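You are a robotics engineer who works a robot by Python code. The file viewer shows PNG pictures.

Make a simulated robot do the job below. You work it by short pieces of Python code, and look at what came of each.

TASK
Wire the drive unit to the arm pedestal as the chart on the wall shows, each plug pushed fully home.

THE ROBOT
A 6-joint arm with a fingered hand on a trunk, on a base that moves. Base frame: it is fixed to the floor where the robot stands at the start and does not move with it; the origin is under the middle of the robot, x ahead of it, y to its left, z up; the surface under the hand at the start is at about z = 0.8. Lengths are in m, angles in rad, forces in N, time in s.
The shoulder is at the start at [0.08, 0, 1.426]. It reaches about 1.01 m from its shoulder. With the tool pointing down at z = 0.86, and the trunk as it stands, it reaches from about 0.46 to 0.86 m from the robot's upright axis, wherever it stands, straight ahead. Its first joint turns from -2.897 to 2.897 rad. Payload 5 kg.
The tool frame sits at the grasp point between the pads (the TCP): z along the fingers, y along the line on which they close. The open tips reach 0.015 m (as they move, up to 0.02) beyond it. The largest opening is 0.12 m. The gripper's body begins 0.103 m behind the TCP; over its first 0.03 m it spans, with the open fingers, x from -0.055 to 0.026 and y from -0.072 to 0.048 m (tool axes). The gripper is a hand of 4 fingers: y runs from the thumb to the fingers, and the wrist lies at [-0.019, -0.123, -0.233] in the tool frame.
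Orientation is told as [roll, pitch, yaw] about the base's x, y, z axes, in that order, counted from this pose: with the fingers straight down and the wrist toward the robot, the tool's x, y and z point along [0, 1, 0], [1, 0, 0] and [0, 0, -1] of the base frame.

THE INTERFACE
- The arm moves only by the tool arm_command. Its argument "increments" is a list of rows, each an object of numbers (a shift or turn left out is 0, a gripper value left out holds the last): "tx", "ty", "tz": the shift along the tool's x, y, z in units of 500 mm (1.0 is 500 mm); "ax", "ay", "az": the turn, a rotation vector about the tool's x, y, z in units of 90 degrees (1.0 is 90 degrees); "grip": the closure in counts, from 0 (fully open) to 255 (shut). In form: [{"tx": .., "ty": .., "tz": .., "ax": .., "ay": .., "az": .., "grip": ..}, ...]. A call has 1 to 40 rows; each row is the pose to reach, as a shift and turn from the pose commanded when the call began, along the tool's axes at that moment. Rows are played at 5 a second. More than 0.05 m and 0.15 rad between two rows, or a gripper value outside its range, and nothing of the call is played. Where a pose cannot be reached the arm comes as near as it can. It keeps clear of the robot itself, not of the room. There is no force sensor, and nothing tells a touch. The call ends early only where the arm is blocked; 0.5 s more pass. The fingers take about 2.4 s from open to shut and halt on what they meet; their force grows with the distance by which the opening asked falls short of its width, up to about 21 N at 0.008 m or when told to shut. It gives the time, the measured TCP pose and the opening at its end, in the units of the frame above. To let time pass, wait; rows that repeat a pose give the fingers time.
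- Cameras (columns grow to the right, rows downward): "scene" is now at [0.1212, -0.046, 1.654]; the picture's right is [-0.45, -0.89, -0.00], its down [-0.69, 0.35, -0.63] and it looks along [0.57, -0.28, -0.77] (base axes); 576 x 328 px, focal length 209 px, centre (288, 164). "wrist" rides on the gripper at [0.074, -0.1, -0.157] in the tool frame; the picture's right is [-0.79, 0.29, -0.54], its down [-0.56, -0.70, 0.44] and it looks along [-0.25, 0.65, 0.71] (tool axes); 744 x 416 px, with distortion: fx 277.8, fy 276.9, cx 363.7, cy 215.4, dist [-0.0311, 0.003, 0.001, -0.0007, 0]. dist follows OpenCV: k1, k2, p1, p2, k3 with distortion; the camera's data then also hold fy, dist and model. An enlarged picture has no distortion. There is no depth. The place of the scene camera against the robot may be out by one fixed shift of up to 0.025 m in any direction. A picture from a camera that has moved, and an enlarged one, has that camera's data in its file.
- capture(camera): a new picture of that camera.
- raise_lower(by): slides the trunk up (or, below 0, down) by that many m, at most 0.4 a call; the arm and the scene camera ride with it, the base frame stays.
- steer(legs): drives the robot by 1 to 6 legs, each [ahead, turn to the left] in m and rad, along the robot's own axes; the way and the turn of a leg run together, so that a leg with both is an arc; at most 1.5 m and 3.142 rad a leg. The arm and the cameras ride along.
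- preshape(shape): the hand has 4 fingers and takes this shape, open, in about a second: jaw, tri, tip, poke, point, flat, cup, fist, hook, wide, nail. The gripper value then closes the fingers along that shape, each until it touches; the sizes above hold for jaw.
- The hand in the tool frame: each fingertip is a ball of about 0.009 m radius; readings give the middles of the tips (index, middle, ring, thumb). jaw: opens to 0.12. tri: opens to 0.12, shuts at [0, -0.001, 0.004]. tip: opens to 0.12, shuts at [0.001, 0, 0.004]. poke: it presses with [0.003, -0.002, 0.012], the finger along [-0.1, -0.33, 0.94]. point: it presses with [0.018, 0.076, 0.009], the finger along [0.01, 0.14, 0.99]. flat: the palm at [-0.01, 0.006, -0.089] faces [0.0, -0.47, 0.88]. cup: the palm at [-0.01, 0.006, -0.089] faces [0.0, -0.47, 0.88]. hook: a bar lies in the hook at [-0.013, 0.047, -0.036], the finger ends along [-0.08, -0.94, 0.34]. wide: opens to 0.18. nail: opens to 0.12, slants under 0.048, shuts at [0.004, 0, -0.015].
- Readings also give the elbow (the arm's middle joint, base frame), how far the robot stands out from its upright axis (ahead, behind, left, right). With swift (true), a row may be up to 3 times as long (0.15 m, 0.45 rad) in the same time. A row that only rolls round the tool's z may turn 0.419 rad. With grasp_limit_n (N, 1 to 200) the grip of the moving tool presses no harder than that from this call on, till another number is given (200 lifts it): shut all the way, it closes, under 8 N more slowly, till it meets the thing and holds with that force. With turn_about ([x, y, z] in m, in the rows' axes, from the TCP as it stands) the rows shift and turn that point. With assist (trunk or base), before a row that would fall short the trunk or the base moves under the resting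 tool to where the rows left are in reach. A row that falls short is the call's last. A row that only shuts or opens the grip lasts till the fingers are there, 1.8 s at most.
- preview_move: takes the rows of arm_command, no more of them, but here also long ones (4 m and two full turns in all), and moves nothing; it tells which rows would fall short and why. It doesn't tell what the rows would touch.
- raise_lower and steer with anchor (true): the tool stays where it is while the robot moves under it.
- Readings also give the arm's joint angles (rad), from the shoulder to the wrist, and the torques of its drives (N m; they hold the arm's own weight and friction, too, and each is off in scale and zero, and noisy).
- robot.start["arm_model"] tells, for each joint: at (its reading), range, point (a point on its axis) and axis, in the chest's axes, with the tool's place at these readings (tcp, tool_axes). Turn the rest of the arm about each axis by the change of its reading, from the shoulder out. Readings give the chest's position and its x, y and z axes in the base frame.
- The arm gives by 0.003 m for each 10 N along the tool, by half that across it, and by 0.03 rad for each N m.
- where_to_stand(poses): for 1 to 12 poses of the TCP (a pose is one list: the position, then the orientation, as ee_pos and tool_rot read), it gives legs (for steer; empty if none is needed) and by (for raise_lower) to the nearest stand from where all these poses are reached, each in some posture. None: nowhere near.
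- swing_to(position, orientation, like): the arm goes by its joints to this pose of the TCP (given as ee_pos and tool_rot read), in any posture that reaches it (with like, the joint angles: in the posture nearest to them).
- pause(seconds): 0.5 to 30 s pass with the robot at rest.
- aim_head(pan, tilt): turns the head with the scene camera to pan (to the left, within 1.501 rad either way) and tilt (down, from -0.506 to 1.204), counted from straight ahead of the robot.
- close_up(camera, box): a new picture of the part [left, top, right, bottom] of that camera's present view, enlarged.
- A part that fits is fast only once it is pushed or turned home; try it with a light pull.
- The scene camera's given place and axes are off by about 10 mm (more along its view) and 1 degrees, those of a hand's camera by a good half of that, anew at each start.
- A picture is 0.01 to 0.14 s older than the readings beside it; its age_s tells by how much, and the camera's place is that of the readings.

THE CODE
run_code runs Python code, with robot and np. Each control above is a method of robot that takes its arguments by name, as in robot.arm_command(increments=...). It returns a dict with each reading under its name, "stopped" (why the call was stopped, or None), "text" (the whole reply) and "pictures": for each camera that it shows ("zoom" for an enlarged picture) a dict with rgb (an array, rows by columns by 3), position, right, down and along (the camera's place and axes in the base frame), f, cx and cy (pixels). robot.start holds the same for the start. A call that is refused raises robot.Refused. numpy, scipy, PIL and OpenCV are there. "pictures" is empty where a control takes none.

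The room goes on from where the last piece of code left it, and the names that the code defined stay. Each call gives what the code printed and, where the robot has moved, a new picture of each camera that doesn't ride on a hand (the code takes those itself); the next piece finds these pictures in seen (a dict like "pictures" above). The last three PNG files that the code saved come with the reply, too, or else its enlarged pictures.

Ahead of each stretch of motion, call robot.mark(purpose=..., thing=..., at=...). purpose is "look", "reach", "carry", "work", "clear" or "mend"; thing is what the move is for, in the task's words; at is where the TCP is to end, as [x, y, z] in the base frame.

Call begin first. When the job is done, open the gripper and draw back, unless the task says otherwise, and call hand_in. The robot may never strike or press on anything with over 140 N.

Request:
begin()

```text
The code runs in /workdir/runs/start0.
t: 0.0
ee_pos: [0.5272, -0.4828, 1.2331]
tool_rot: [0.0, 0.001, 0.0]
opening: 0.1196
shape: jaw
fingertips: [[0.008, 0.0684, 0.0042], [-0.0142, 0.0693, 0.0048], [-0.0354, 0.0692, -0.0001], [0.0005, -0.0692, 0.0016]]
joint angles: [0.998, 0.962, 0.0, 1.51, 0.592, -2.007, -0.616]
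joint torques: [-0.15, 27.11, 0.26, 7.04, 0.58, 0.93, -0.03]
elbow: [0.2747, -0.2975, 1.2262]
trunk travel left (down, up): [-0.705, 0.135]
robot x, y, heading: [0.0017, -0.0023, 0.001]
stands out: [0.619, 0.296, 0.338, 0.559]
chest position: [0.0008, -0.0005, 1.4262]
chest axes: [[1.0, 0.0, -0.0001], [0.0, 1.0, 0.0002], [0.0001, -0.0002, 1.0]]
head pan, tilt: [-0.464, 0.883]
at 0 s; pictures: scene
```

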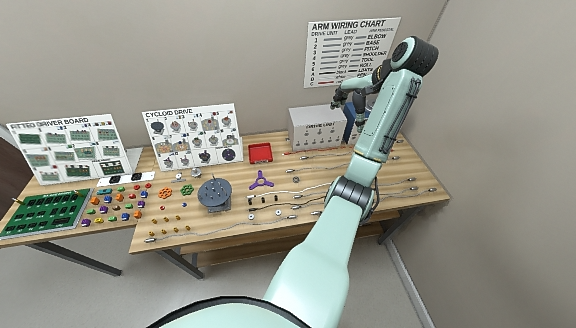

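```python
from PIL import Image
import json
def save(p,name,scale=1):
    im=Image.fromarray(p['rgb'].astype(np.uint8))
    if scale!=1: im=im.resize((int(im.width*scale),int(im.height*scale)),Image.LANCZOS)
    im.save(name)
print({k:v for k,v in robot.start.items() if k not in('pictures','text')})
r=robot.close_up(camera='scene',box=[295,10,415,95]); save(r['pictures']['zoom'],'a.png'); print(r['pictures']['zoom']['rgb'].shape, {k:v for k,v in r['pictures']['zoom'].items() if k!='rgb'})
r=robot.close_up(camera='scene',box=[260,90,460,230]); save(r['pictures']['zoom'],'b.png')
r=robot.capture(camera='wrist'); save(r['pictures']['wrist'],'c.png'); print({k:v for k,v in r['pictures']['wrist'].items() if k!='rgb'})
```

```text
{'stopped': None, 't': 0.0, 'ee_pos': [0.5272, -0.4828, 1.2331], 'tool_rot': [0.0, 0.001, 0.0], 'opening': 0.1196, 'shape': 'jaw', 'fingertips': [[0.008, 0.0684, 0.0042], [-0.0142, 0.0693, 0.0048], [-0.0354, 0.0692, -0.0001], [0.0005, -0.0692, 0.0016]], 'joint angles': [0.998, 0.962, 0.0, 1.51, 0.592, -2.007, -0.616], 'joint torques': [-0.15, 27.11, 0.26, 7.04, 0.58, 0.93, -0.03], 'elbow': [0.2747, -0.2975, 1.2262], 'trunk travel left (down, up)': [-0.705, 0.135], 'robot x, y, heading': [0.0017, -0.0023, 0.001], 'stands out': [0.619, 0.296, 0.338, 0.559], 'chest position': [0.0008, -0.0005, 1.4262], 'chest axes': [[1.0, 0.0, -0.0001], [0.0, 1.0, 0.0002], [0.0001, -0.0002, 1.0]], 'head pan, tilt': [-0.464, 0.883], 'arm_model': {'at': [0.99815, 0.9615, 0.0, 1.50884, 0.59132, -2.00765, -0.61558], 'range': [[-2.86234, 2.86234], [-1.15192, 2.16421], [0.0, 0.0], [0.03491, 2.56563], [-2.86234, 2.86234], [-2.00713, 2.00713], [-3.00197, 3.00197]], 'point': [[0.0799, 0.0003, 0.1051], [0.0799, 0.0003, 0.0001], [0.1342, -0.0839, -0.0698], [0.2728, -0.299, -0.2011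], [0.3259, -0.3813, -0.14], [0.4037, -0.502, 0.0411], [0.4458, -0.5021, -0.0149]], 'axis': [[0.0001, -0.0002, -1.0], [-0.8405, -0.5419, 0.0], [0.0, 0.0, 0.0], [-0.8405, -0.5419, 0.0], [0.3369, -0.5225, 0.7833], [-0.4612, -0.8168, -0.3466], [0.6013, -0.0004, -0.7991]], 'slides': [False, False, False, False, False, False, False], 'tcp': [0.5265, -0.4828, -0.192], 'tool_axes': [[-0.0003, 1.0, -0.0008], [1.0, 0.0003, -0.0007], [-0.0007, -0.0008, -1.0]]}}
(328, 576, 3) {'position': array([ 0.1212, -0.046 ,  1.654 ]), 'right': array([-4.483e-01, -8.939e-01, -1.000e-04]), 'down': array([-0.691 ,  0.3466, -0.6343]), 'along': array([ 0.567 , -0.2842, -0.7731]), 'f': 807.9, 'cx': 29.5, 'cy': 594.3, 'age_s': 0.053}
{'position': array([ 0.4277, -0.4094,  1.3898]), 'right': array([ 0.2888, -0.7885,  0.543 ]), 'down': array([-0.7003, -0.5607, -0.4418]), 'along': array([ 0.6528, -0.2527, -0.7141]), 'f': 277.8, 'cx': 363.7, 'cy': 215.4, 'fy': 276.9, 'dist': array([-0.0311,  0.003 ,  0.001 , -0.0007,  0.    ]), 'model': 'radial', 'age_s': 0.031}
at 0 s; pictures: a.png, b.png, c.png
```

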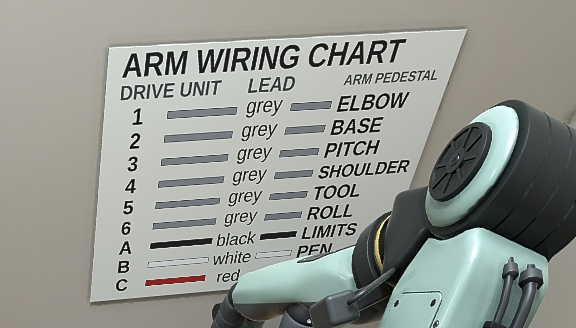

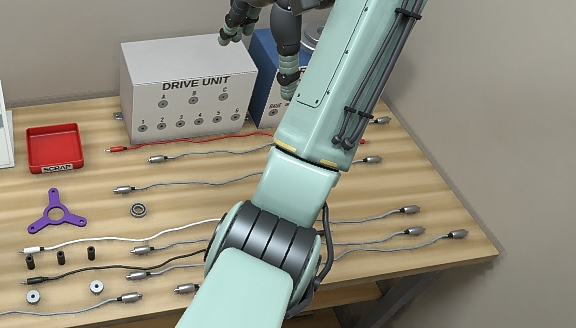

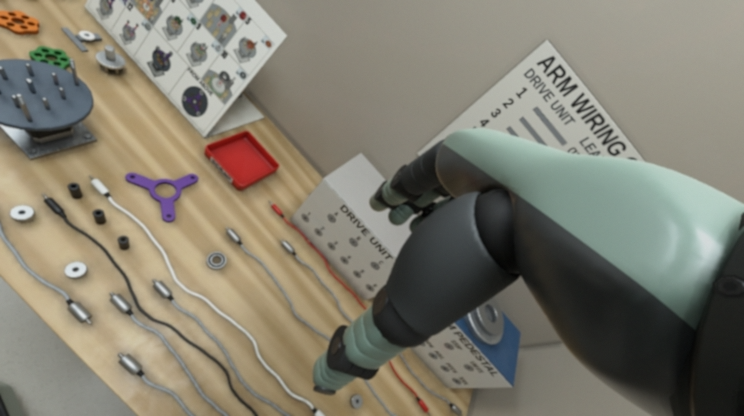

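```python
def cu(box,name,cam='scene',scale=2):
    r=robot.close_up(camera=cam,box=list(map(float,box))); p=r['pictures']['zoom']; save(p,name,scale); return p
p1=cu([285,100,381,155],'a.png')
p2=cu([135,175,327,284],'b.png')
p3=cu([430,260,580,416],'c.png','wrist')
print(robot.start['text'])
```

```text
t: 0.0
ee_pos: [0.5272, -0.4828, 1.2331]
tool_rot: [0.0, 0.001, 0.0]
opening: 0.1196
shape: jaw
fingertips: [[0.008, 0.0684, 0.0042], [-0.0142, 0.0693, 0.0048], [-0.0354, 0.0692, -0.0001], [0.0005, -0.0692, 0.0016]]
joint angles: [0.998, 0.962, 0.0, 1.51, 0.592, -2.007, -0.616]
joint torques: [-0.15, 27.11, 0.26, 7.04, 0.58, 0.93, -0.03]
elbow: [0.2747, -0.2975, 1.2262]
trunk travel left (down, up): [-0.705, 0.135]
robot x, y, heading: [0.0017, -0.0023, 0.001]
stands out: [0.619, 0.296, 0.338, 0.559]
chest position: [0.0008, -0.0005, 1.4262]
chest axes: [[1.0, 0.0, -0.0001], [0.0, 1.0, 0.0002], [0.0001, -0.0002, 1.0]]
head pan, tilt: [-0.464, 0.883]
at 0 s; pictures: a.png, b.png, c.png
```

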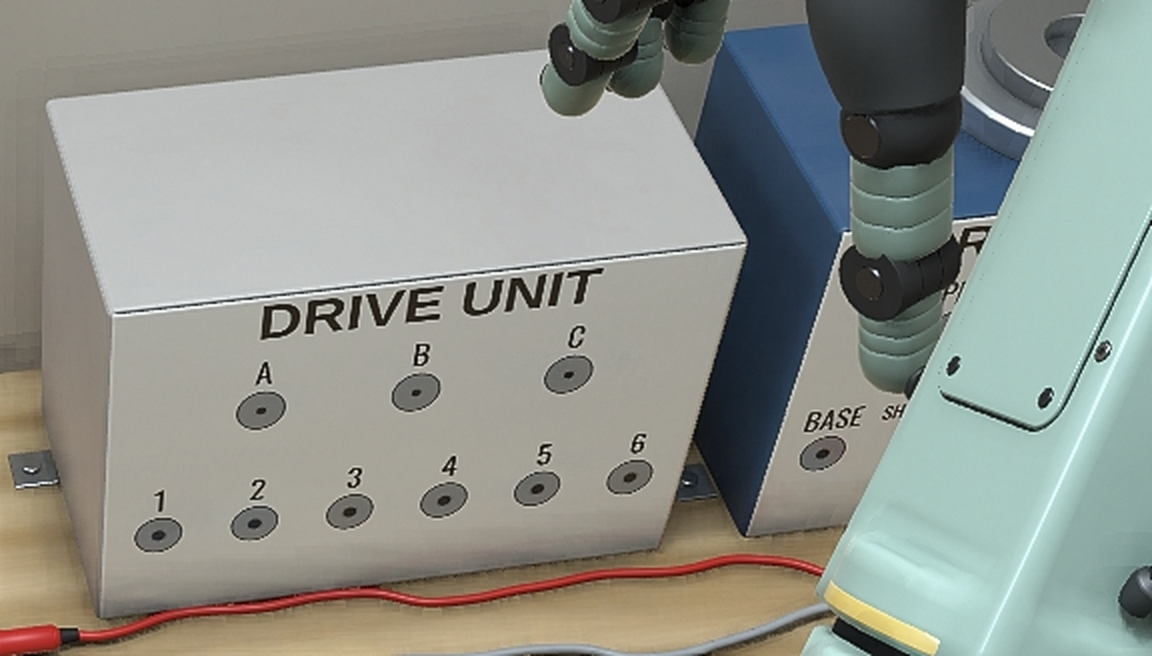

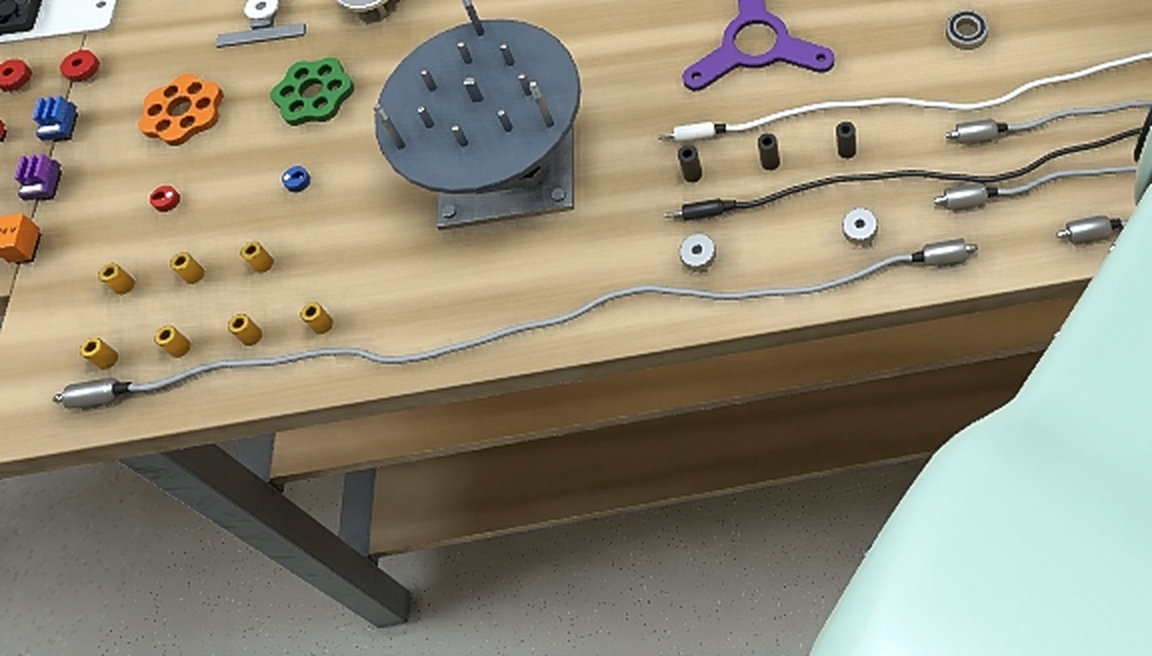

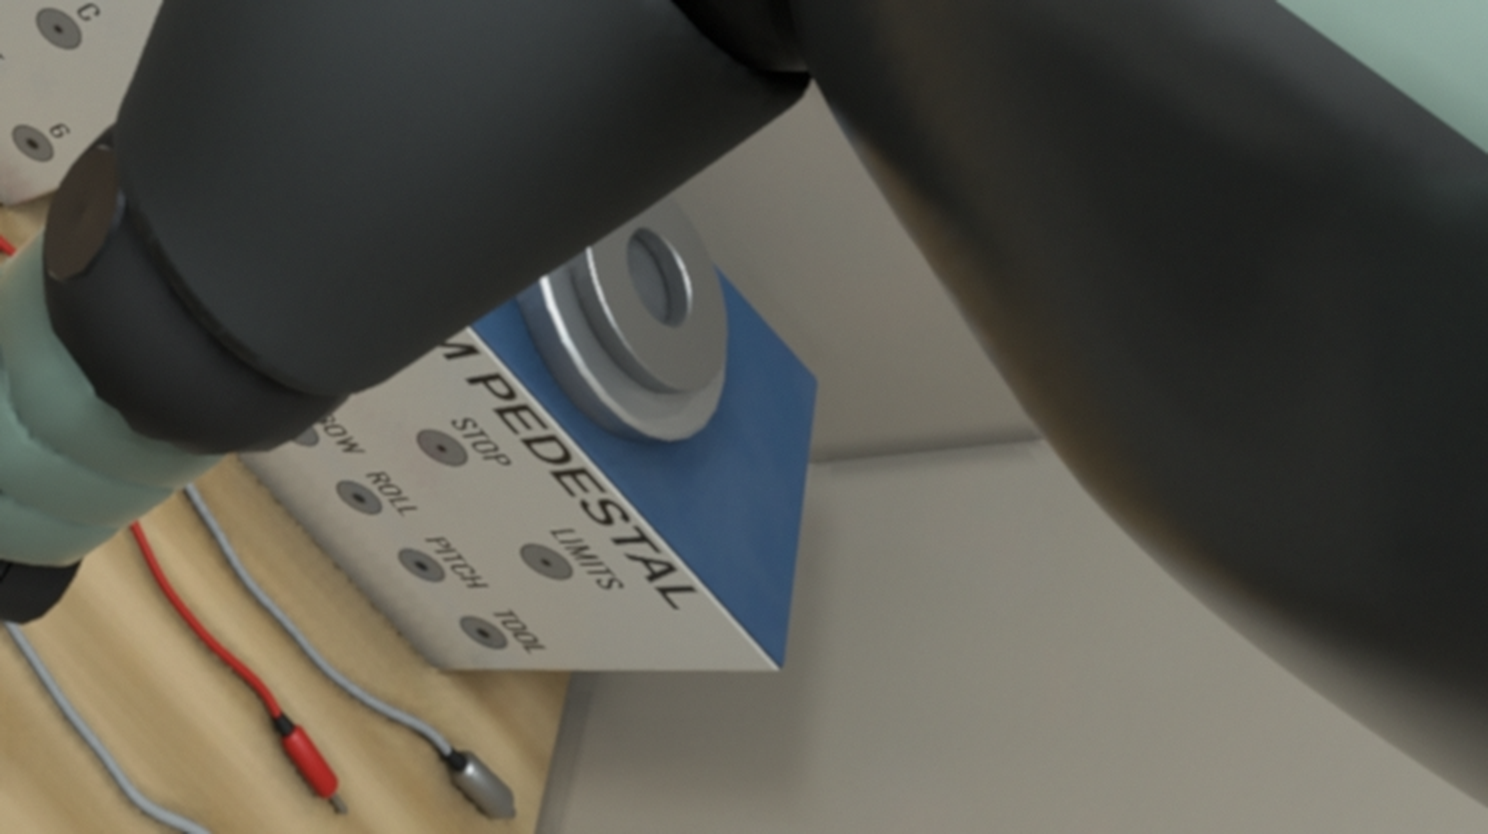

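```python
import cv2
from scipy.spatial.transform import Rotation as Rot
def ray(p,u,v):
    fx=p['f']; fy=p.get('fy',fx)
    if 'dist' in p and p['dist'] is not None:
        K=np.array([[fx,0,p['cx']],[0,fy,p['cy']],[0,0,1.]])
        x,y=cv2.undistortPoints(np.array([[[u,v]]],float),K,np.array(p['dist'],float)).ravel()
    else: x=(u-p['cx'])/fx; y=(v-p['cy'])/fy
    d=np.array(p['along'])+x*np.array(p['right'])+y*np.array(p['down'])
    return np.array(p['position'],float),d/np.linalg.norm(d)
def onz(p,u,v,z):
    o,d=ray(p,u,v); return o+d*(z-o[2])/d[2]
def proj(p,P):
    P=np.asarray(P,float); d=P-np.array(p['position'])
    z=d@np.array(p['along']); x=d@np.array(p['right'])/z; y=d@np.array(p['down'])/z
    if 'dist' in p and p['dist'] is not None:
        k1,k2,p1,p2,k3=p['dist']; r2=x*x+y*y; s=1+k1*r2+k2*r2*r2+k3*r2**3
        x,y=x*s+2*p1*x*y+p2*(r2+2*x*x), y*s+p1*(r2+2*y*y)+2*p2*x*y
    return np.stack([p['f']*x+p['cx'],p.get('fy',p['f'])*y+p['cy']],-1)
def topdown(pics,x0,x1,y0,y1,z=0.8,res=0.001,grid=0.1):
    xs=np.arange(x1,x0,-res); ys=np.arange(y1,y0,-res)
    X,Y=np.meshgrid(xs,ys,indexing='ij'); P=np.stack([X,Y,np.full_like(X,z)],-1)
    out=np.zeros(X.shape+(3,),np.uint8)
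    for p in pics:
        uv=proj(p,P).astype(np.float32); h,w=p['rgb'].shape[:2]
        m=(uv[...,0]>=0)&(uv[...,0]<=w-1)&(uv[...,1]>=0)&(uv[...,1]<=h-1)&((P-p['position'])@p['along']>0.02)
        im=cv2.remap(p['rgb'].astype(np.uint8),uv[...,0],uv[...,1],cv2.INTER_CUBIC)
        out[m]=im[m]
    if grid:
        for x in np.arange(np.ceil(x0/grid)*grid,x1,grid):
            i=int(round((x1-x)/res)); cv2.line(out,(0,i),(12,i),(255,0,0),1); cv2.putText(out,'%.2f'%x,(14,i+4),0,0.4,(255,0,0),1)
            for y in np.arange(np.ceil(y0/grid)*grid,y1,grid):
                j=int(round((y1-y)/res)); cv2.drawMarker(out,(j,i),(0,0,255),cv2.MARKER_CROSS,5,1)
        for y in np.arange(np.ceil(y0/grid)*grid,y1,grid):
            j=int(round((y1-y)/res)); cv2.putText(out,'%.2f'%y,(j-18,12),0,0.4,(255,0,0),1)
    return out
def tiles(box,w=96,h=54.67):
    ps=[]
    for v in np.arange(box[1],box[3],h-2):
        for u in np.arange(box[0],box[2],w-2):
            u=min(u,576-w); v=min(v,328-h)
            ps.append(robot.close_up(camera='scene',box=[float(u),float(v),float(u+w),float(v+h)])['pictures']['zoom'])
    return ps
T0=tiles([110,100,470,260])
Image.fromarray(topdown(T0,0.0,1.1,-1.2,0.5,res=0.00125)).save('a.png')
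```

```text
at 0 s; pictures: a.png
```

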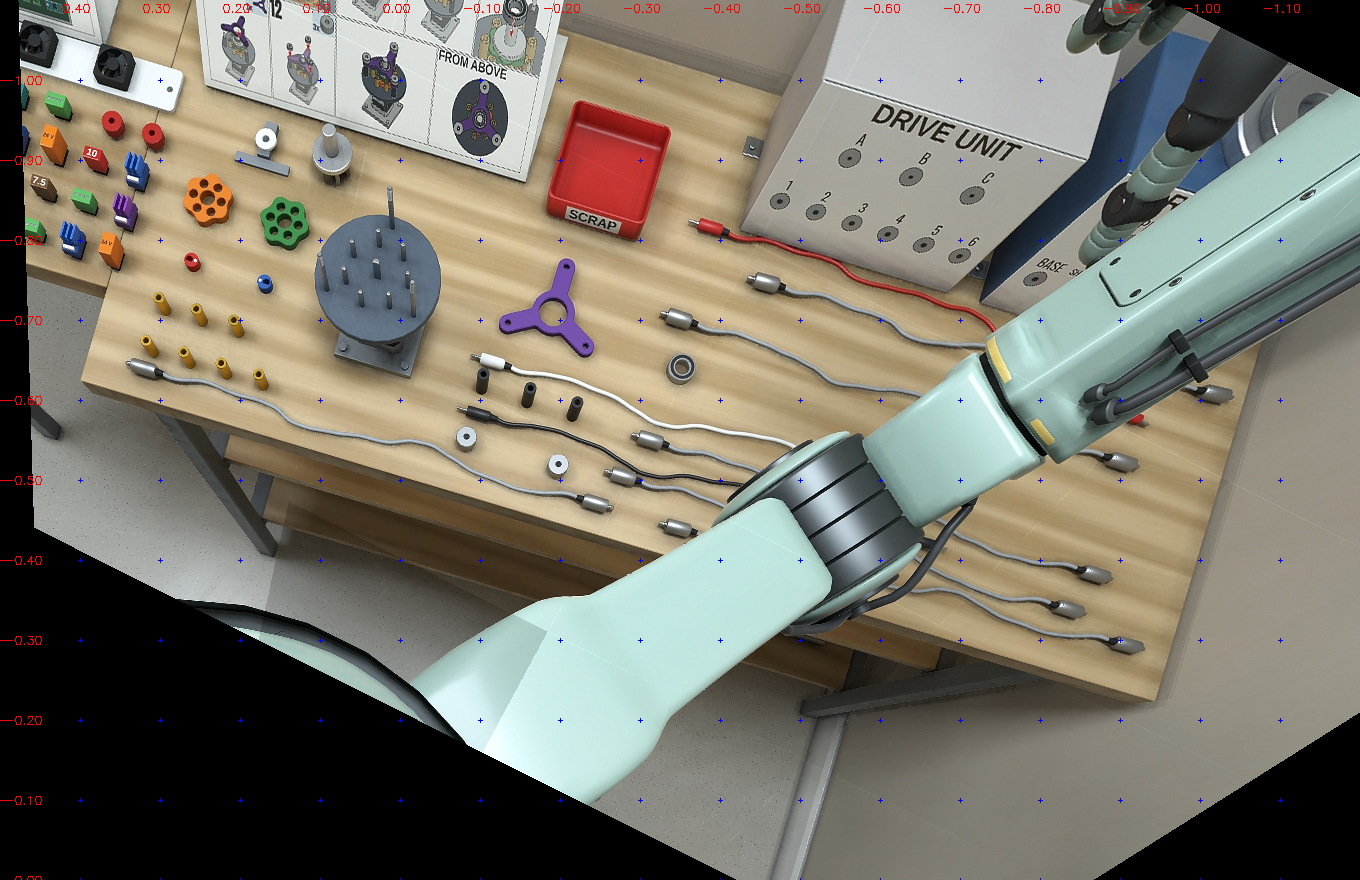

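```python
AM=robot.start['arm_model']
q0=np.array(AM['at']); QR=np.array(AM['range']); PT=np.array(AM['point']); AX=np.array(AM['axis'])
tcp0=np.array(AM['tcp']); Rt0=np.array(AM['tool_axes']).T
R0=np.array([[0,1,0],[1,0,0],[0,0,-1.]]).T
def rotm(a,t):
    a=a/np.linalg.norm(a); K=np.array([[0,-a[2],a[1]],[a[2],0,-a[0]],[-a[1],a[0],0]]); return np.eye(3)+np.sin(t)*K+(1-np.cos(t))*K@K
JI=[0,1,3,4,5,6]
def fk(q,full=False):
    R=np.eye(3); t=np.zeros(3); pts=[];axs=[]
    for i in JI:
        pts.append(R@PT[i]+t); axs.append(R@AX[i])
        Ri=rotm(AX[i],q[i]-q0[i]); t=t+R@(PT[i]-Ri@PT[i]); R=R@Ri
    if full: return R@tcp0+t,R@Rt0,np.array(pts),np.array(axs)
    return R@tcp0+t,R@Rt0
def ik(p,R,q,it=60):
    q=np.array(q,float)
    for k in range(it):
        pp,RR,pts,axs=fk(q,True)
        e=np.r_[p-pp,0.3*Rot.from_matrix(R@RR.T).as_rotvec()]
        if np.linalg.norm(e)<1e-5: break
        J=np.vstack([np.cross(axs,pp-pts).T,0.3*axs.T])
        dq=J.T@np.linalg.solve(J@J.T+1e-4*np.eye(6),e)
        m=np.abs(dq).max()
        if m>0.4: dq*=0.4/m
        q[JI]+=dq; q=np.clip(q,QR[:,0],QR[:,1])
    return q,np.linalg.norm(e)
def rpy2R(r): return Rot.from_euler('xyz',r).as_matrix()@R0
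def R2rpy(R): return Rot.from_matrix(R@R0.T).as_euler('xyz')
print(fk(q0,True))
z=np.zeros(7); print(fk(z,True))
# box corners from close-up p1 (saved at 2x)
def px2(u,v): return (u+0.5)/2-0.5,(v+0.5)/2-0.5
for n,(u,v) in dict(DL=(101,616),DR=(660,548),PL=(749,536)).items(): print(n,onz(p1,*px2(u,v),0.8))
for n,(u,v) in dict(PR=(440,670),red=(310,760),grey=(485,785),edge=(535,830),edge2=(570,675)).items(): print(n,onz(p3,*px2(u,v),0.8))
pa=cu([385,150,457,191],'a.png'); pb=cu([270,135,342,176],'b.png'); pc=cu([235,185,307,226],'c.png')
```

```text
(array([ 0.5265, -0.4828, -0.192 ]), array([[-3.e-04,  1.e+00, -7.e-04],
       [ 1.e+00,  3.e-04, -8.e-04],
       [-8.e-04, -7.e-04, -1.e+00]]), array([[ 7.990e-02,  3.000e-04,  1.051e-01],
       [ 7.990e-02,  3.000e-04,  1.000e-04],
       [ 2.728e-01, -2.990e-01, -2.011e-01],
       [ 3.259e-01, -3.813e-01, -1.400e-01],
       [ 4.037e-01, -5.020e-01,  4.110e-02],
       [ 4.458e-01, -5.021e-01, -1.490e-02]]), array([[ 1.000e-04, -2.000e-04, -1.000e+00],
       [-8.405e-01, -5.419e-01,  0.000e+00],
       [-8.405e-01, -5.419e-01,  0.000e+00],
       [ 3.369e-01, -5.225e-01,  7.833e-01],
       [-4.612e-01, -8.168e-01, -3.466e-01],
       [ 6.013e-01, -4.000e-04, -7.991e-01]]))
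(array([ 0.03816269,  0.01943706, -1.00703228]), array([[-1.44316756e-04,  7.98768538e-01, -6.01639271e-01],
       [ 1.00000032e+00, -5.27249669e-05, -3.10406841e-04],
       [-2.80169151e-04, -6.01638929e-01, -7.98768566e-01]]), array([[ 7.99000000e-02,  3.00000000e-04,  1.05100000e-01],
       [ 7.98871606e-02,  2.81554086e-04,  1.00002405e-04],
       [ 1.18622686e-01,  1.52545069e-04, -4.07050931e-01],
       [ 7.99177243e-02,  1.64884827e-04, -5.15807704e-01],
       [ 8.00756074e-02,  1.70887026e-04, -7.46932162e-01],
       [ 8.01081594e-02,  7.88910871e-05, -8.16992211e-01]]), array([[ 1.00000000e-04, -2.00000000e-04, -1.00000000e+00],
       [ 1.89407333e-05, -1.00004791e+00,  1.75681477e-04],
       [ 1.89407333e-05, -1.00004791e+00,  1.75681477e-04],
       [ 2.48715319e-04, -1.53975244e-04, -1.00003333e+00],
       [ 5.02917712e-05, -9.99999588e-01,  2.46039488e-04],
       [ 2.29656891e-04, -2.21263106e-04, -1.00006128e+00]]))
DL [ 0.81426603 -0.42528974  0.8       ]
DR [ 0.73396175 -0.68354976  0.8       ]
PL [ 0.72145662 -0.72629511  0.8       ]
PR [ 0.64121578 -1.01684516  0.8       ]
red [ 0.57671984 -0.94079417  0.8       ]
grey [ 0.6033611  -1.05259633  0.8       ]
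edge [ 0.59599531 -1.08845727  0.8       ]
edge2 [ 0.67256266 -1.11053562  0.8       ]
at 0 s; pictures: a.png, b.png, c.png
```

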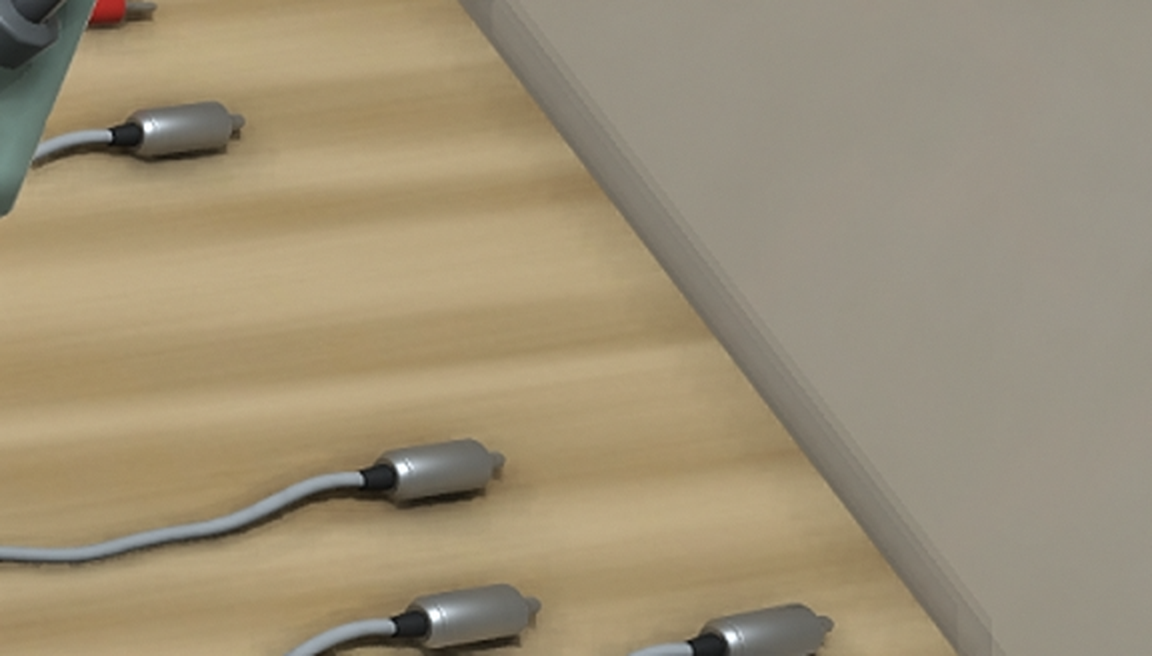

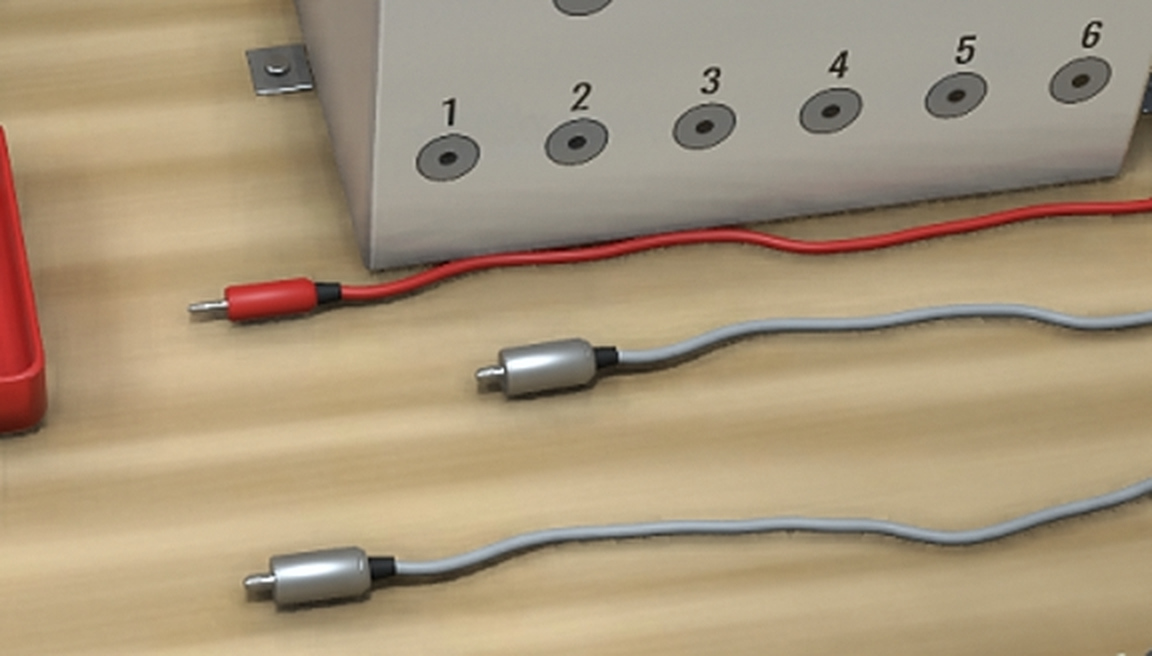

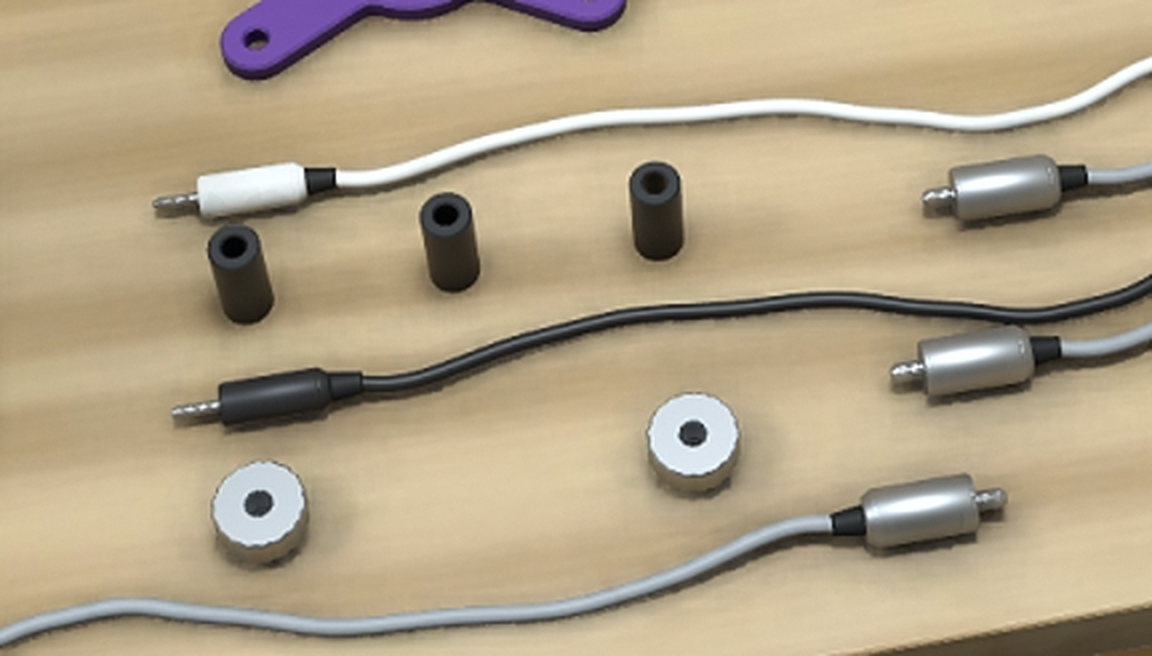

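```python
PSI=np.radians(-17.0)
def setB(psi):
    global PSI,RB
    PSI=psi; RB=Rot.from_euler('z',psi).as_matrix()
setB(PSI)
def B(p): return np.asarray(p,float)@RB      # base->bench
def W(p): return np.asarray(p,float)@RB.T    # bench->base
def td_pt(j,i): return np.array([1.1-i*0.00125,0.5-j*0.00125,0.8])
for n,(j,i) in dict(g0L=(143,368),g0R=(594,504),g1L=(677,528),g1R=(1124,645),g2L=(620,476),g2R=(1066,609),g3L=(647,440),g3R=(1094,574),g4L=(676,318),g4R=(1120,461),g5L=(765,283),g5R=(1215,394),rL=(710,226),wL=(492,361),bL=(476,412),FL=(83,382),FR=(1155,701),sp1=(482,388),sp2=(528,402),sp3=(574,416),ro1=(466,440),ro2=(558,467),bear=(681,370),gold=(152,350),gold4=(262,383)).items():
    print(n,B(td_pt(j,i)).round(3))
for n,p in dict(DL=[0.814,-0.425,.8],DR=[0.734,-0.6835,.8],PL=[0.7215,-0.726,.8],PR=[.641,-1.017,.8],red=[.577,-.941,.8],grey=[.603,-1.0526,.8],edge=[.596,-1.088,.8]).items(): print(n,B(p).round(3))
def onu(p,u,v,U):
    o,d=ray(p,u,v); o=B(o); d=B(d); return o+d*(U-o[0])/d[0]
for n,(u,v) in dict(s1=(158,535),s2=(254,523),s6=(630,477),A=(261,411),Bb=(416,392),C=(569,374),BASE=(823,453),TL=(113,314),TR=(745,243),PT=(843,231)).items(): print(n,onu(p1,*px2(u,v),0.902).round(4))
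for n,(u,v) in dict(ROLL=(359,497),PITCH=(421,565),TOOL=(483,633),STOP=(442,447),LIM=(546,561),top=(780,668)).items(): print(n,onu(p3,*px2(u,v),0.91).round(4))
def Rgrip(yaw,th,roll=0.0):
    # bench-frame tool rotation: pin heading yaw (0=+u), tilt th, roll about the pin
    a=np.array([np.cos(yaw),np.sin(yaw),0]); dn=np.array([0,0,-1.])
    x=a*np.cos(th)-dn*np.sin(th); z=a*np.sin(th)+dn*np.cos(th); y=np.cross(z,x)
    return rotm(a,roll)@np.stack([x,y,z],1)
print(Rgrip(0,0.7))
```

```text
g0L [0.518 0.494 0.8  ]
g0R [ 0.52  -0.094  0.8  ]
g1L [ 0.522 -0.202  0.8  ]
g1R [ 0.546 -0.78   0.8  ]
g2L [ 0.563 -0.115  0.8  ]
g2R [ 0.567 -0.697  0.8  ]
g3L [ 0.616 -0.134  0.8  ]
g3R [ 0.619 -0.718  0.8  ]
g4L [ 0.773 -0.125  0.8  ]
g4R [ 0.764 -0.708  0.8  ]
g5L [ 0.847 -0.218  0.8  ]
g5R [ 0.879 -0.797  0.8  ]
rL [ 0.895 -0.132  0.8  ]
wL [0.654 0.08  0.8  ]
bL [0.587 0.08  0.8  ]
FL [0.479 0.561 0.8  ]
FR [ 0.49  -0.837  0.8  ]
sp1 [0.618 0.082 0.8  ]
sp2 [0.618 0.022 0.8  ]
sp3 [ 0.618 -0.038  0.8  ]
ro1 [0.55  0.082 0.8  ]
ro2 [ 0.551 -0.038  0.8  ]
bear [ 0.712 -0.15   0.8  ]
gold [0.543 0.49  0.8  ]
gold4 [0.544 0.347 0.8  ]
DL [ 0.903 -0.168  0.8  ]
DR [ 0.902 -0.439  0.8  ]
PL [ 0.902 -0.483  0.8  ]
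PR [ 0.91  -0.785  0.8  ]
red [ 0.827 -0.731  0.8  ]
grey [ 0.884 -0.83   0.8  ]
edge [ 0.888 -0.866  0.8  ]
s1 [ 0.902  -0.1936  0.8502]
s2 [ 0.902  -0.2378  0.8504]
s6 [ 0.902  -0.4147  0.8505]
A [ 0.902  -0.2363  0.9187]
Bb [ 0.902  -0.3051  0.9192]
C [ 0.902  -0.3739  0.9193]
BASE [ 0.902  -0.5078  0.8508]
TL [ 0.902  -0.1699  0.9822]
TR [ 0.902  -0.4399  0.9822]
PT [ 0.902  -0.483   0.9828]
ROLL [ 0.91   -0.6682  0.85  ]
PITCH [ 0.91   -0.7133  0.8497]
TOOL [ 0.91   -0.7587  0.8495]
STOP [ 0.91   -0.6454  0.9209]
LIM [ 0.91   -0.7151  0.9209]
top [ 0.91   -0.7805  0.9858]
[[ 0.76484219  0.          0.64421769]
 [ 0.         -1.          0.        ]
 [ 0.64421769  0.         -0.76484219]]
at 0 s; pictures: none, as the robot has not moved
```

```python
def ikB(pB,RBt,stand,qinit=None):
    # stand: u,v,heading(rel bench),chest z
    Rc=Rot.from_euler('z',stand[2]).as_matrix(); c=np.array([stand[0],stand[1],stand[3]])
    p=Rc.T@(np.array(pB)-c); R=Rc.T@RBt
    return ik_all(p,R) if qinit is None else ik(p,R,qinit)
pz,Rz,ptz,axz=fk(np.zeros(7),True)
Wz=ptz[4]; Wtool=Rz.T@(Wz-pz); Sh=ptz[1]; El=ptz[2]
L1=np.linalg.norm(El-Sh); L2=np.linalg.norm(Wz-El); a1=np.arctan2((El-Sh)[0],-(El-Sh)[2]); a2=np.arctan2((Wz-El)[0],-(Wz-El)[2])
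def ik_all(p,R):
    w=p+R@Wtool-Sh; q=np.zeros(7); q[0]=-np.arctan2(w[1],w[0]); r=np.hypot(w[0],w[1]); D=np.linalg.norm(w)
    c=(D*D-L1*L1-L2*L2)/(2*L1*L2)
    if abs(c)>1: return []
    g=np.arccos(c); phi=np.arctan2(r,-w[2]); b=np.arctan2(L2*np.sin(g),L1+L2*np.cos(g))
    q[1]=phi-b-a1; q[3]=g+a1-a2
    R3=rotm(np.array([0,0,-1.]),q[0])@rotm(np.array([0,-1.,0]),q[1]+q[3])
    M=R3.T@R@Rz.T
    e=Rot.from_matrix(M).as_euler('ZYZ'); out=[]
    for s in (e,np.array([e[0]+np.pi,-e[1],e[2]+np.pi])):
        qq=q.copy(); qq[4:]=(-s+np.pi)%(2*np.pi)-np.pi; out.append(qq)
    return out
def margin(q): return min(np.minimum(q-QR[:,0],QR[:,1]-q)[JI])
print(Wtool,L1,L2, ik_all(tcp0,Rt0))
th=np.radians(40)
poses={'g1L':([.522,-.21,.81],Rgrip(np.pi/2,th)),'g4L':([.773,-.14,.81],Rgrip(np.pi/2,th)),'rL':([.895,-.15,.81],Rgrip(np.pi/2,th)),'wL':([.654,.06,.81],Rgrip(np.pi/2,th)),
's1':([.88,-.21,.85],Rgrip(0,th)),'s6':([.88,-.44,.85],Rgrip(0,th)),'TOOL':([.88,-.76,.85],Rgrip(0,th)),'LIM':([.88,-.715,.92],Rgrip(0,th)),
'g1R':([.546,-.8,.81],Rgrip(-np.pi/2,th)),'g3R':([.619,-.73,.81],Rgrip(-np.pi/2,th)),'g4R':([.764,-.73,.81],Rgrip(-np.pi/2,th)),'g0R':([.52,-.11,.81],Rgrip(-np.pi/2,th))}
for st in ([0,0,0,1.426],[0.1,-0.3,0,1.426],[0.1,-0.3,0,1.3],[0.1,-0.45,0,1.35],[0.1,-0.15,0,1.35]):
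    print(st)
    for n,(p,R) in poses.items():
        s=ikB(p,R,st); print('  ',n,[(q[JI].round(2).tolist(),round(margin(q),2)) for q in s])
```

```text
[-0.0193451  -0.12300662 -0.23297028] 0.408989413065913 0.3420601248447482 [array([ 0.99821644,  0.96151142,  0.        ,  1.50901353,  0.59140144,
       -2.00787156, -0.61557706]), array([ 0.99821644,  0.96151142,  0.        ,  1.50901353, -2.55019121,
        2.00787156,  2.5260156 ])]
[0, 0, 0, 1.426]
   g1L [([0.87, 0.3, 1.17, 0.91, -1.51, -0.7], np.float64(0.5)), ([0.87, 0.3, 1.17, -2.23, 1.51, 2.44], np.float64(0.5))]
   g4L []
   rL []
   wL [([0.23, 0.22, 1.28, 0.83, -1.04, -0.25], np.float64(0.97)), ([0.23, 0.22, 1.28, -2.31, 1.04, 2.89], np.float64(0.11))]
   s1 []
   s6 []
   TOOL []
   LIM []
   g1R []
   g3R []
   g4R []
   g0R [([-0.1, 0.55, 0.76, -0.54, -2.06, -2.87], np.float64(-0.05)), ([-0.1, 0.55, 0.76, 2.6, 2.06, 0.27], np.float64(-0.05))]
[0.1, -0.3, 0, 1.426]
   g1L [([0.33, -0.36, 1.88, 0.86, -1.12, -0.31], np.float64(0.69)), ([0.33, -0.36, 1.88, -2.29, 1.12, 2.83], np.float64(0.17))]
   g4L [([0.01, 0.24, 1.26, 0.74, -0.88, -0.07], np.float64(1.13)), ([0.01, 0.24, 1.26, -2.4, 0.88, 3.07], np.float64(-0.07))]
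   rL [([0.03, 0.7, 0.49, 0.99, -0.68, -0.42], np.float64(0.45)), ([0.03, 0.7, 0.49, -2.15, 0.68, 2.72], np.float64(0.28))]
   wL [([-0.51, 0.06, 1.49, 0.26, -0.66, 0.62], np.float64(1.08)), ([-0.51, 0.06, 1.49, -2.88, 0.66, -2.52], np.float64(-0.02))]
   s1 [([-0.38, 0.54, 0.9, -0.92, -1.23, 2.42], np.float64(0.58)), ([-0.38, 0.54, 0.9, 2.22, 1.23, -0.72], np.float64(0.64))]
   s6 [([0.03, 0.41, 1.12, -0.78, -0.98, 2.04], np.float64(0.96)), ([0.03, 0.41, 1.12, 2.36, 0.98, -1.1], np.float64(0.5))]
   TOOL []
   LIM [([0.5, 0.62, 0.96, -0.42, -0.76, 1.5], np.float64(0.93)), ([0.5, 0.62, 0.96, 2.72, 0.76, -1.65], np.float64(0.14))]
   g1R [([0.6, 0.71, 0.47, -0.87, -1.53, 2.99], np.float64(0.02)), ([0.6, 0.71, 0.47, 2.27, 1.53, -0.15], np.float64(0.44))]
   g3R []
   g4R []
   g0R [([-0.65, 0.64, 0.6, -0.05, -2.15, -2.25], np.float64(-0.15)), ([-0.65, 0.64, 0.6, 3.09, 2.15, 0.89], np.float64(-0.23))]
[0.1, -0.3, 0, 1.3]
   g1L [([0.33, -0.35, 2.24, 0.77, -1.38, -0.03], np.float64(0.32)), ([0.33, -0.35, 2.24, -2.38, 1.38, 3.11], np.float64(-0.11))]
   g4L [([0.01, 0.24, 1.63, 0.6, -1.17, 0.2], np.float64(0.84)), ([0.01, 0.24, 1.63, -2.54, 1.17, -2.94], np.float64(0.06))]
   rL [([0.03, 0.56, 1.12, 0.67, -1.03, 0.06], np.float64(0.98)), ([0.03, 0.56, 1.12, -2.48, 1.03, -3.08], np.float64(-0.08))]
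   wL [([-0.51, 0.07, 1.84, 0.18, -1.02, 0.73], np.float64(0.72)), ([-0.51, 0.07, 1.84, -2.96, 1.02, -2.41], np.float64(-0.09))]
   s1 [([-0.38, 0.53, 1.3, -0.85, -1.48, 2.12], np.float64(0.53)), ([-0.38, 0.53, 1.3, 2.29, 1.48, -1.03], np.float64(0.53))]
   s6 [([0.03, 0.42, 1.48, -0.66, -1.26, 1.78], np.float64(0.75)), ([0.03, 0.42, 1.48, 2.48, 1.26, -1.36], np.float64(0.38))]
   TOOL [([0.56, 0.7, 1.0, -0.32, -0.83, 1.36], np.float64(0.96)), ([0.56, 0.7, 1.0, 2.82, 0.83, -1.78], np.float64(0.05))]
   LIM [([0.5, 0.66, 1.28, -0.33, -1.08, 1.34], np.float64(0.93)), ([0.5, 0.66, 1.28, 2.82, 1.08, -1.8], np.float64(0.05))]
   g1R [([0.6, 0.57, 1.11, -0.92, -1.84, 2.59], np.float64(0.16)), ([0.6, 0.57, 1.11, 2.22, 1.84, -0.55], np.float64(0.16))]
   g3R [([0.44, 0.66, 0.94, -0.88, -1.92, 2.76], np.float64(0.08)), ([0.44, 0.66, 0.94, 2.26, 1.92, -0.38], np.float64(0.08))]
   g4R []
   g0R [([-0.65, 0.54, 1.17, -0.08, -2.61, -2.3], np.float64(-0.61)), ([-0.65, 0.54, 1.17, 3.06, 2.61, 0.84], np.float64(-0.61))]
[0.1, -0.45, 0, 1.35]
   g1L [([-0.33, -0.37, 2.11, 0.38, -0.9, 0.47], np.float64(0.46)), ([-0.33, -0.37, 2.11, -2.76, 0.9, -2.67], np.float64(0.1))]
   g4L [([-0.3, 0.28, 1.42, 0.42, -0.88, 0.41], np.float64(1.13)), ([-0.3, 0.28, 1.42, -2.72, 0.88, -2.73], np.float64(0.14))]
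   rL [([-0.22, 0.63, 0.85, 0.59, -0.72, 0.17], np.float64(0.81)), ([-0.22, 0.63, 0.85, -2.55, 0.72, -2.97], np.float64(0.03))]
   wL [([-0.78, 0.28, 1.42, -0.08, -0.79, 1.05], np.float64(1.15)), ([-0.78, 0.28, 1.42, 3.06, 0.79, -2.09], np.float64(-0.2))]
   s1 [([-0.6, 0.77, 0.71, -0.92, -1.43, 2.52], np.float64(0.48)), ([-0.6, 0.77, 0.71, 2.22, 1.43, -0.62], np.float64(0.58))]
   s6 [([-0.24, 0.44, 1.29, -0.82, -1.32, 2.1], np.float64(0.69)), ([-0.24, 0.44, 1.29, 2.32, 1.32, -1.05], np.float64(0.54))]
   TOOL [([0.34, 0.49, 1.22, -0.52, -0.93, 1.62], np.float64(1.07)), ([0.34, 0.49, 1.22, 2.62, 0.93, -1.52], np.float64(0.24))]
   LIM [([0.26, 0.48, 1.44, -0.51, -1.16, 1.57], np.float64(0.85)), ([0.26, 0.48, 1.44, 2.63, 1.16, -1.57], np.float64(0.23))]
   g1R [([0.36, 0.36, 1.3, -0.88, -2.02, 2.77], np.float64(-0.01)), ([0.36, 0.36, 1.3, 2.26, 2.02, -0.37], np.float64(-0.01))]
   g3R [([0.2, 0.51, 1.06, -0.8, -2.08, 2.96], np.float64(-0.07)), ([0.2, 0.51, 1.06, 2.35, 2.08, -0.18], np.float64(-0.07))]
   g4R []
   g0R []
[0.1, -0.15, 0, 1.35]
   g1L [([0.8, -0.16, 1.94, 0.91, -1.65, -0.41], np.float64(0.36)), ([0.8, -0.16, 1.94, -2.23, 1.65, 2.73], np.float64(0.27))]
   g4L [([0.32, 0.29, 1.41, 0.8, -1.24, -0.17], np.float64(0.77)), ([0.32, 0.29, 1.41, -2.34, 1.24, 2.98], np.float64(0.03))]
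   rL [([0.27, 0.66, 0.79, 0.87, -1.04, -0.33], np.float64(0.76)), ([0.27, 0.66, 0.79, -2.27, 1.04, 2.81], np.float64(0.19))]
   wL [([-0.13, -0.06, 1.85, 0.53, -1.03, 0.27], np.float64(0.72)), ([-0.13, -0.06, 1.85, -2.61, 1.03, -2.87], np.float64(0.14))]
   s1 [([-0.12, 0.41, 1.34, -0.77, -1.24, 1.99], np.float64(0.76)), ([-0.12, 0.41, 1.34, 2.37, 1.24, -1.15], np.float64(0.49))]
   s6 [([0.3, 0.47, 1.25, -0.54, -0.96, 1.65], np.float64(1.05)), ([0.3, 0.47, 1.25, 2.6, 0.96, -1.49], np.float64(0.26))]
   TOOL []
   LIM [([0.69, 0.98, 0.5, -0.25, -0.59, 1.26], np.float64(0.47)), ([0.69, 0.98, 0.5, 2.89, 0.59, -1.88], np.float64(-0.03))]
   g1R []
   g3R []
   g4R []
   g0R [([-0.42, 0.32, 1.37, -0.41, -2.54, -2.72], np.float64(-0.53)), ([-0.42, 0.32, 1.37, 2.73, 2.54, 0.42], np.float64(-0.53))]
at 0 s; pictures: none, as the robot has not moved
```

```python
def best(p,R,st):
    s=ikB(p,R,st)
    if not s: return -9
    q=s[0]; return min(np.minimum(q-QR[:,0],QR[:,1]-q)[[0,1,3,5]])
for thd in (35,45,55):
  th=np.radians(thd)
  for zc in (1.3,1.4,1.5,1.56):
    print('th',thd,'zc',zc,' rows: du plug-shoulder; cols dv 0..-0.7')
    for du in (0.25,0.3,0.35,0.4,0.45):
        print('  %.2f'%du,' '.join('%5.2f'%best([0.08+du,dv,0.81],Rgrip(-np.pi/2,th),[0,0,0,zc]) for dv in np.arange(0,-0.71,-0.1)))
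pz_=robot.capture(camera='scene')['pictures']['scene']
print(B(onz(p2,*px2(400,625),0.0)), B(onz(p2,*px2(375,556),0.15)))
```

```text
th 35 zc 1.3  rows: du plug-shoulder; cols dv 0..-0.7
  0.25 -0.74 -0.60 -0.41 -0.21 -0.04  0.13  0.30  0.54
  0.30 -0.69 -0.57 -0.40 -0.22 -0.05  0.11  0.30 -9.00
  0.35 -0.63 -0.53 -0.38 -0.22 -0.05  0.12  0.34 -9.00
  0.40 -0.56 -0.48 -0.35 -0.20 -0.03  0.15 -9.00 -9.00
  0.45 -0.47 -0.41 -0.30 -0.16  0.01  0.25 -9.00 -9.00
th 35 zc 1.4  rows: du plug-shoulder; cols dv 0..-0.7
  0.25 -0.47 -0.37 -0.21 -0.03  0.15  0.31  0.51 -9.00
  0.30 -0.43 -0.34 -0.20 -0.04  0.13  0.31  0.48 -9.00
  0.35 -0.37 -0.30 -0.18 -0.03  0.14  0.34 -9.00 -9.00
  0.40 -0.29 -0.24 -0.13  0.01  0.18 -9.00 -9.00 -9.00
  0.45 -0.17 -0.15 -0.05  0.09  0.33 -9.00 -9.00 -9.00
th 35 zc 1.5  rows: du plug-shoulder; cols dv 0..-0.7
  0.25 -0.18 -0.10  0.03  0.19  0.36  0.56 -9.00 -9.00
  0.30 -0.13 -0.07  0.05  0.20  0.37  0.28 -9.00 -9.00
  0.35 -0.04 -0.01  0.09  0.24  0.44 -9.00 -9.00 -9.00
  0.40  0.14  0.11  0.19  0.37 -9.00 -9.00 -9.00 -9.00
  0.45 -9.00 -9.00 -9.00 -9.00 -9.00 -9.00 -9.00 -9.00
th 35 zc 1.56  rows: du plug-shoulder; cols dv 0..-0.7
  0.25  0.03  0.08  0.20  0.36  0.54 -9.00 -9.00 -9.00
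  0.30  0.12  0.14  0.24  0.39 -9.00 -9.00 -9.00 -9.00
  0.35 -9.00  0.27  0.35 -9.00 -9.00 -9.00 -9.00 -9.00
  0.40 -9.00 -9.00 -9.00 -9.00 -9.00 -9.00 -9.00 -9.00
  0.45 -9.00 -9.00 -9.00 -9.00 -9.00 -9.00 -9.00 -9.00
th 45 zc 1.3  rows: du plug-shoulder; cols dv 0..-0.7
  0.25 -0.72 -0.57 -0.36 -0.14  0.05  0.22  0.39  0.60
  0.30 -0.67 -0.53 -0.35 -0.16  0.02  0.20  0.38 -9.00
  0.35 -0.61 -0.49 -0.34 -0.16  0.02  0.19  0.40 -9.00
  0.40 -0.54 -0.44 -0.30 -0.14  0.03  0.21 -9.00 -9.00
  0.45 -0.44 -0.37 -0.25 -0.10  0.07  0.29 -9.00 -9.00
th 45 zc 1.4  rows: du plug-shoulder; cols dv 0..-0.7
  0.25 -0.47 -0.36 -0.18  0.02  0.21  0.39  0.58 -9.00
  0.30 -0.42 -0.33 -0.17  0.01  0.19  0.37  0.49 -9.00
  0.35 -0.36 -0.28 -0.15  0.02  0.19  0.39 -9.00 -9.00
  0.40 -0.26 -0.21 -0.10  0.05  0.23 -9.00 -9.00 -9.00
  0.45 -0.08 -0.10 -0.01  0.14 -9.00 -9.00 -9.00 -9.00
th 45 zc 1.5  rows: du plug-shoulder; cols dv 0..-0.7
  0.25 -0.17 -0.10  0.04  0.22  0.41  0.61 -9.00 -9.00
  0.30 -0.10 -0.05  0.07  0.23  0.42 -9.00 -9.00 -9.00
  0.35  0.03  0.03  0.13  0.28  0.23 -9.00 -9.00 -9.00
  0.40 -9.00 -9.00 -9.00 -9.00 -9.00 -9.00 -9.00 -9.00
  0.45 -9.00 -9.00 -9.00 -9.00 -9.00 -9.00 -9.00 -9.00
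th 45 zc 1.56  rows: du plug-shoulder; cols dv 0..-0.7
  0.25  0.08  0.11  0.22  0.39  0.52 -9.00 -9.00 -9.00
  0.30 -9.00  0.20  0.29  0.46 -9.00 -9.00 -9.00 -9.00
  0.35 -9.00 -9.00 -9.00 -9.00 -9.00 -9.00 -9.00 -9.00
  0.40 -9.00 -9.00 -9.00 -9.00 -9.00 -9.00 -9.00 -9.00
  0.45 -9.00 -9.00 -9.00 -9.00 -9.00 -9.00 -9.00 -9.00
th 55 zc 1.3  rows: du plug-shoulder; cols dv 0..-0.7
  0.25 -0.72 -0.55 -0.32 -0.09  0.12  0.31  0.47  0.66
  0.30 -0.66 -0.51 -0.31 -0.11  0.09  0.27  0.45 -9.00
  0.35 -0.59 -0.47 -0.30 -0.11  0.08  0.26  0.45 -9.00
  0.40 -0.51 -0.41 -0.26 -0.09  0.08  0.27 -9.00 -9.00
  0.45 -0.40 -0.34 -0.22 -0.06  0.11  0.34 -9.00 -9.00
th 55 zc 1.4  rows: du plug-shoulder; cols dv 0..-0.7
  0.25 -0.47 -0.36 -0.17  0.05  0.26  0.45  0.63 -9.00
  0.30 -0.41 -0.31 -0.15  0.04  0.24  0.43  0.33 -9.00
  0.35 -0.33 -0.26 -0.12  0.05  0.24  0.44 -9.00 -9.00
  0.40 -0.20 -0.18 -0.07  0.09  0.28 -9.00 -9.00 -9.00
  0.45 -9.00  0.02  0.06  0.23 -9.00 -9.00 -9.00 -9.00
th 55 zc 1.5  rows: du plug-shoulder; cols dv 0..-0.7
  0.25 -0.14 -0.09  0.05  0.24  0.44  0.42 -9.00 -9.00
  0.30 -0.02 -0.02  0.09  0.26  0.46 -9.00 -9.00 -9.00
  0.35 -9.00  0.16  0.20  0.32 -9.00 -9.00 -9.00 -9.00
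  0.40 -9.00 -9.00 -9.00 -9.00 -9.00 -9.00 -9.00 -9.00
  0.45 -9.00 -9.00 -9.00 -9.00 -9.00 -9.00 -9.00 -9.00
th 55 zc 1.56  rows: du plug-shoulder; cols dv 0..-0.7
  0.25 -9.00  0.18  0.26  0.43 -9.00 -9.00 -9.00 -9.00
  0.30 -9.00 -9.00 -9.00 -9.00 -9.00 -9.00 -9.00 -9.00
  0.35 -9.00 -9.00 -9.00 -9.00 -9.00 -9.00 -9.00 -9.00
  0.40 -9.00 -9.00 -9.00 -9.00 -9.00 -9.00 -9.00 -9.00
  0.45 -9.00 -9.00 -9.00 -9.00 -9.00 -9.00 -9.00 -9.00
[0.53661223 0.54017125 0.        ] [0.57412236 0.5237324  0.15      ]
at 0 s; pictures: none, as the robot has not moved
```

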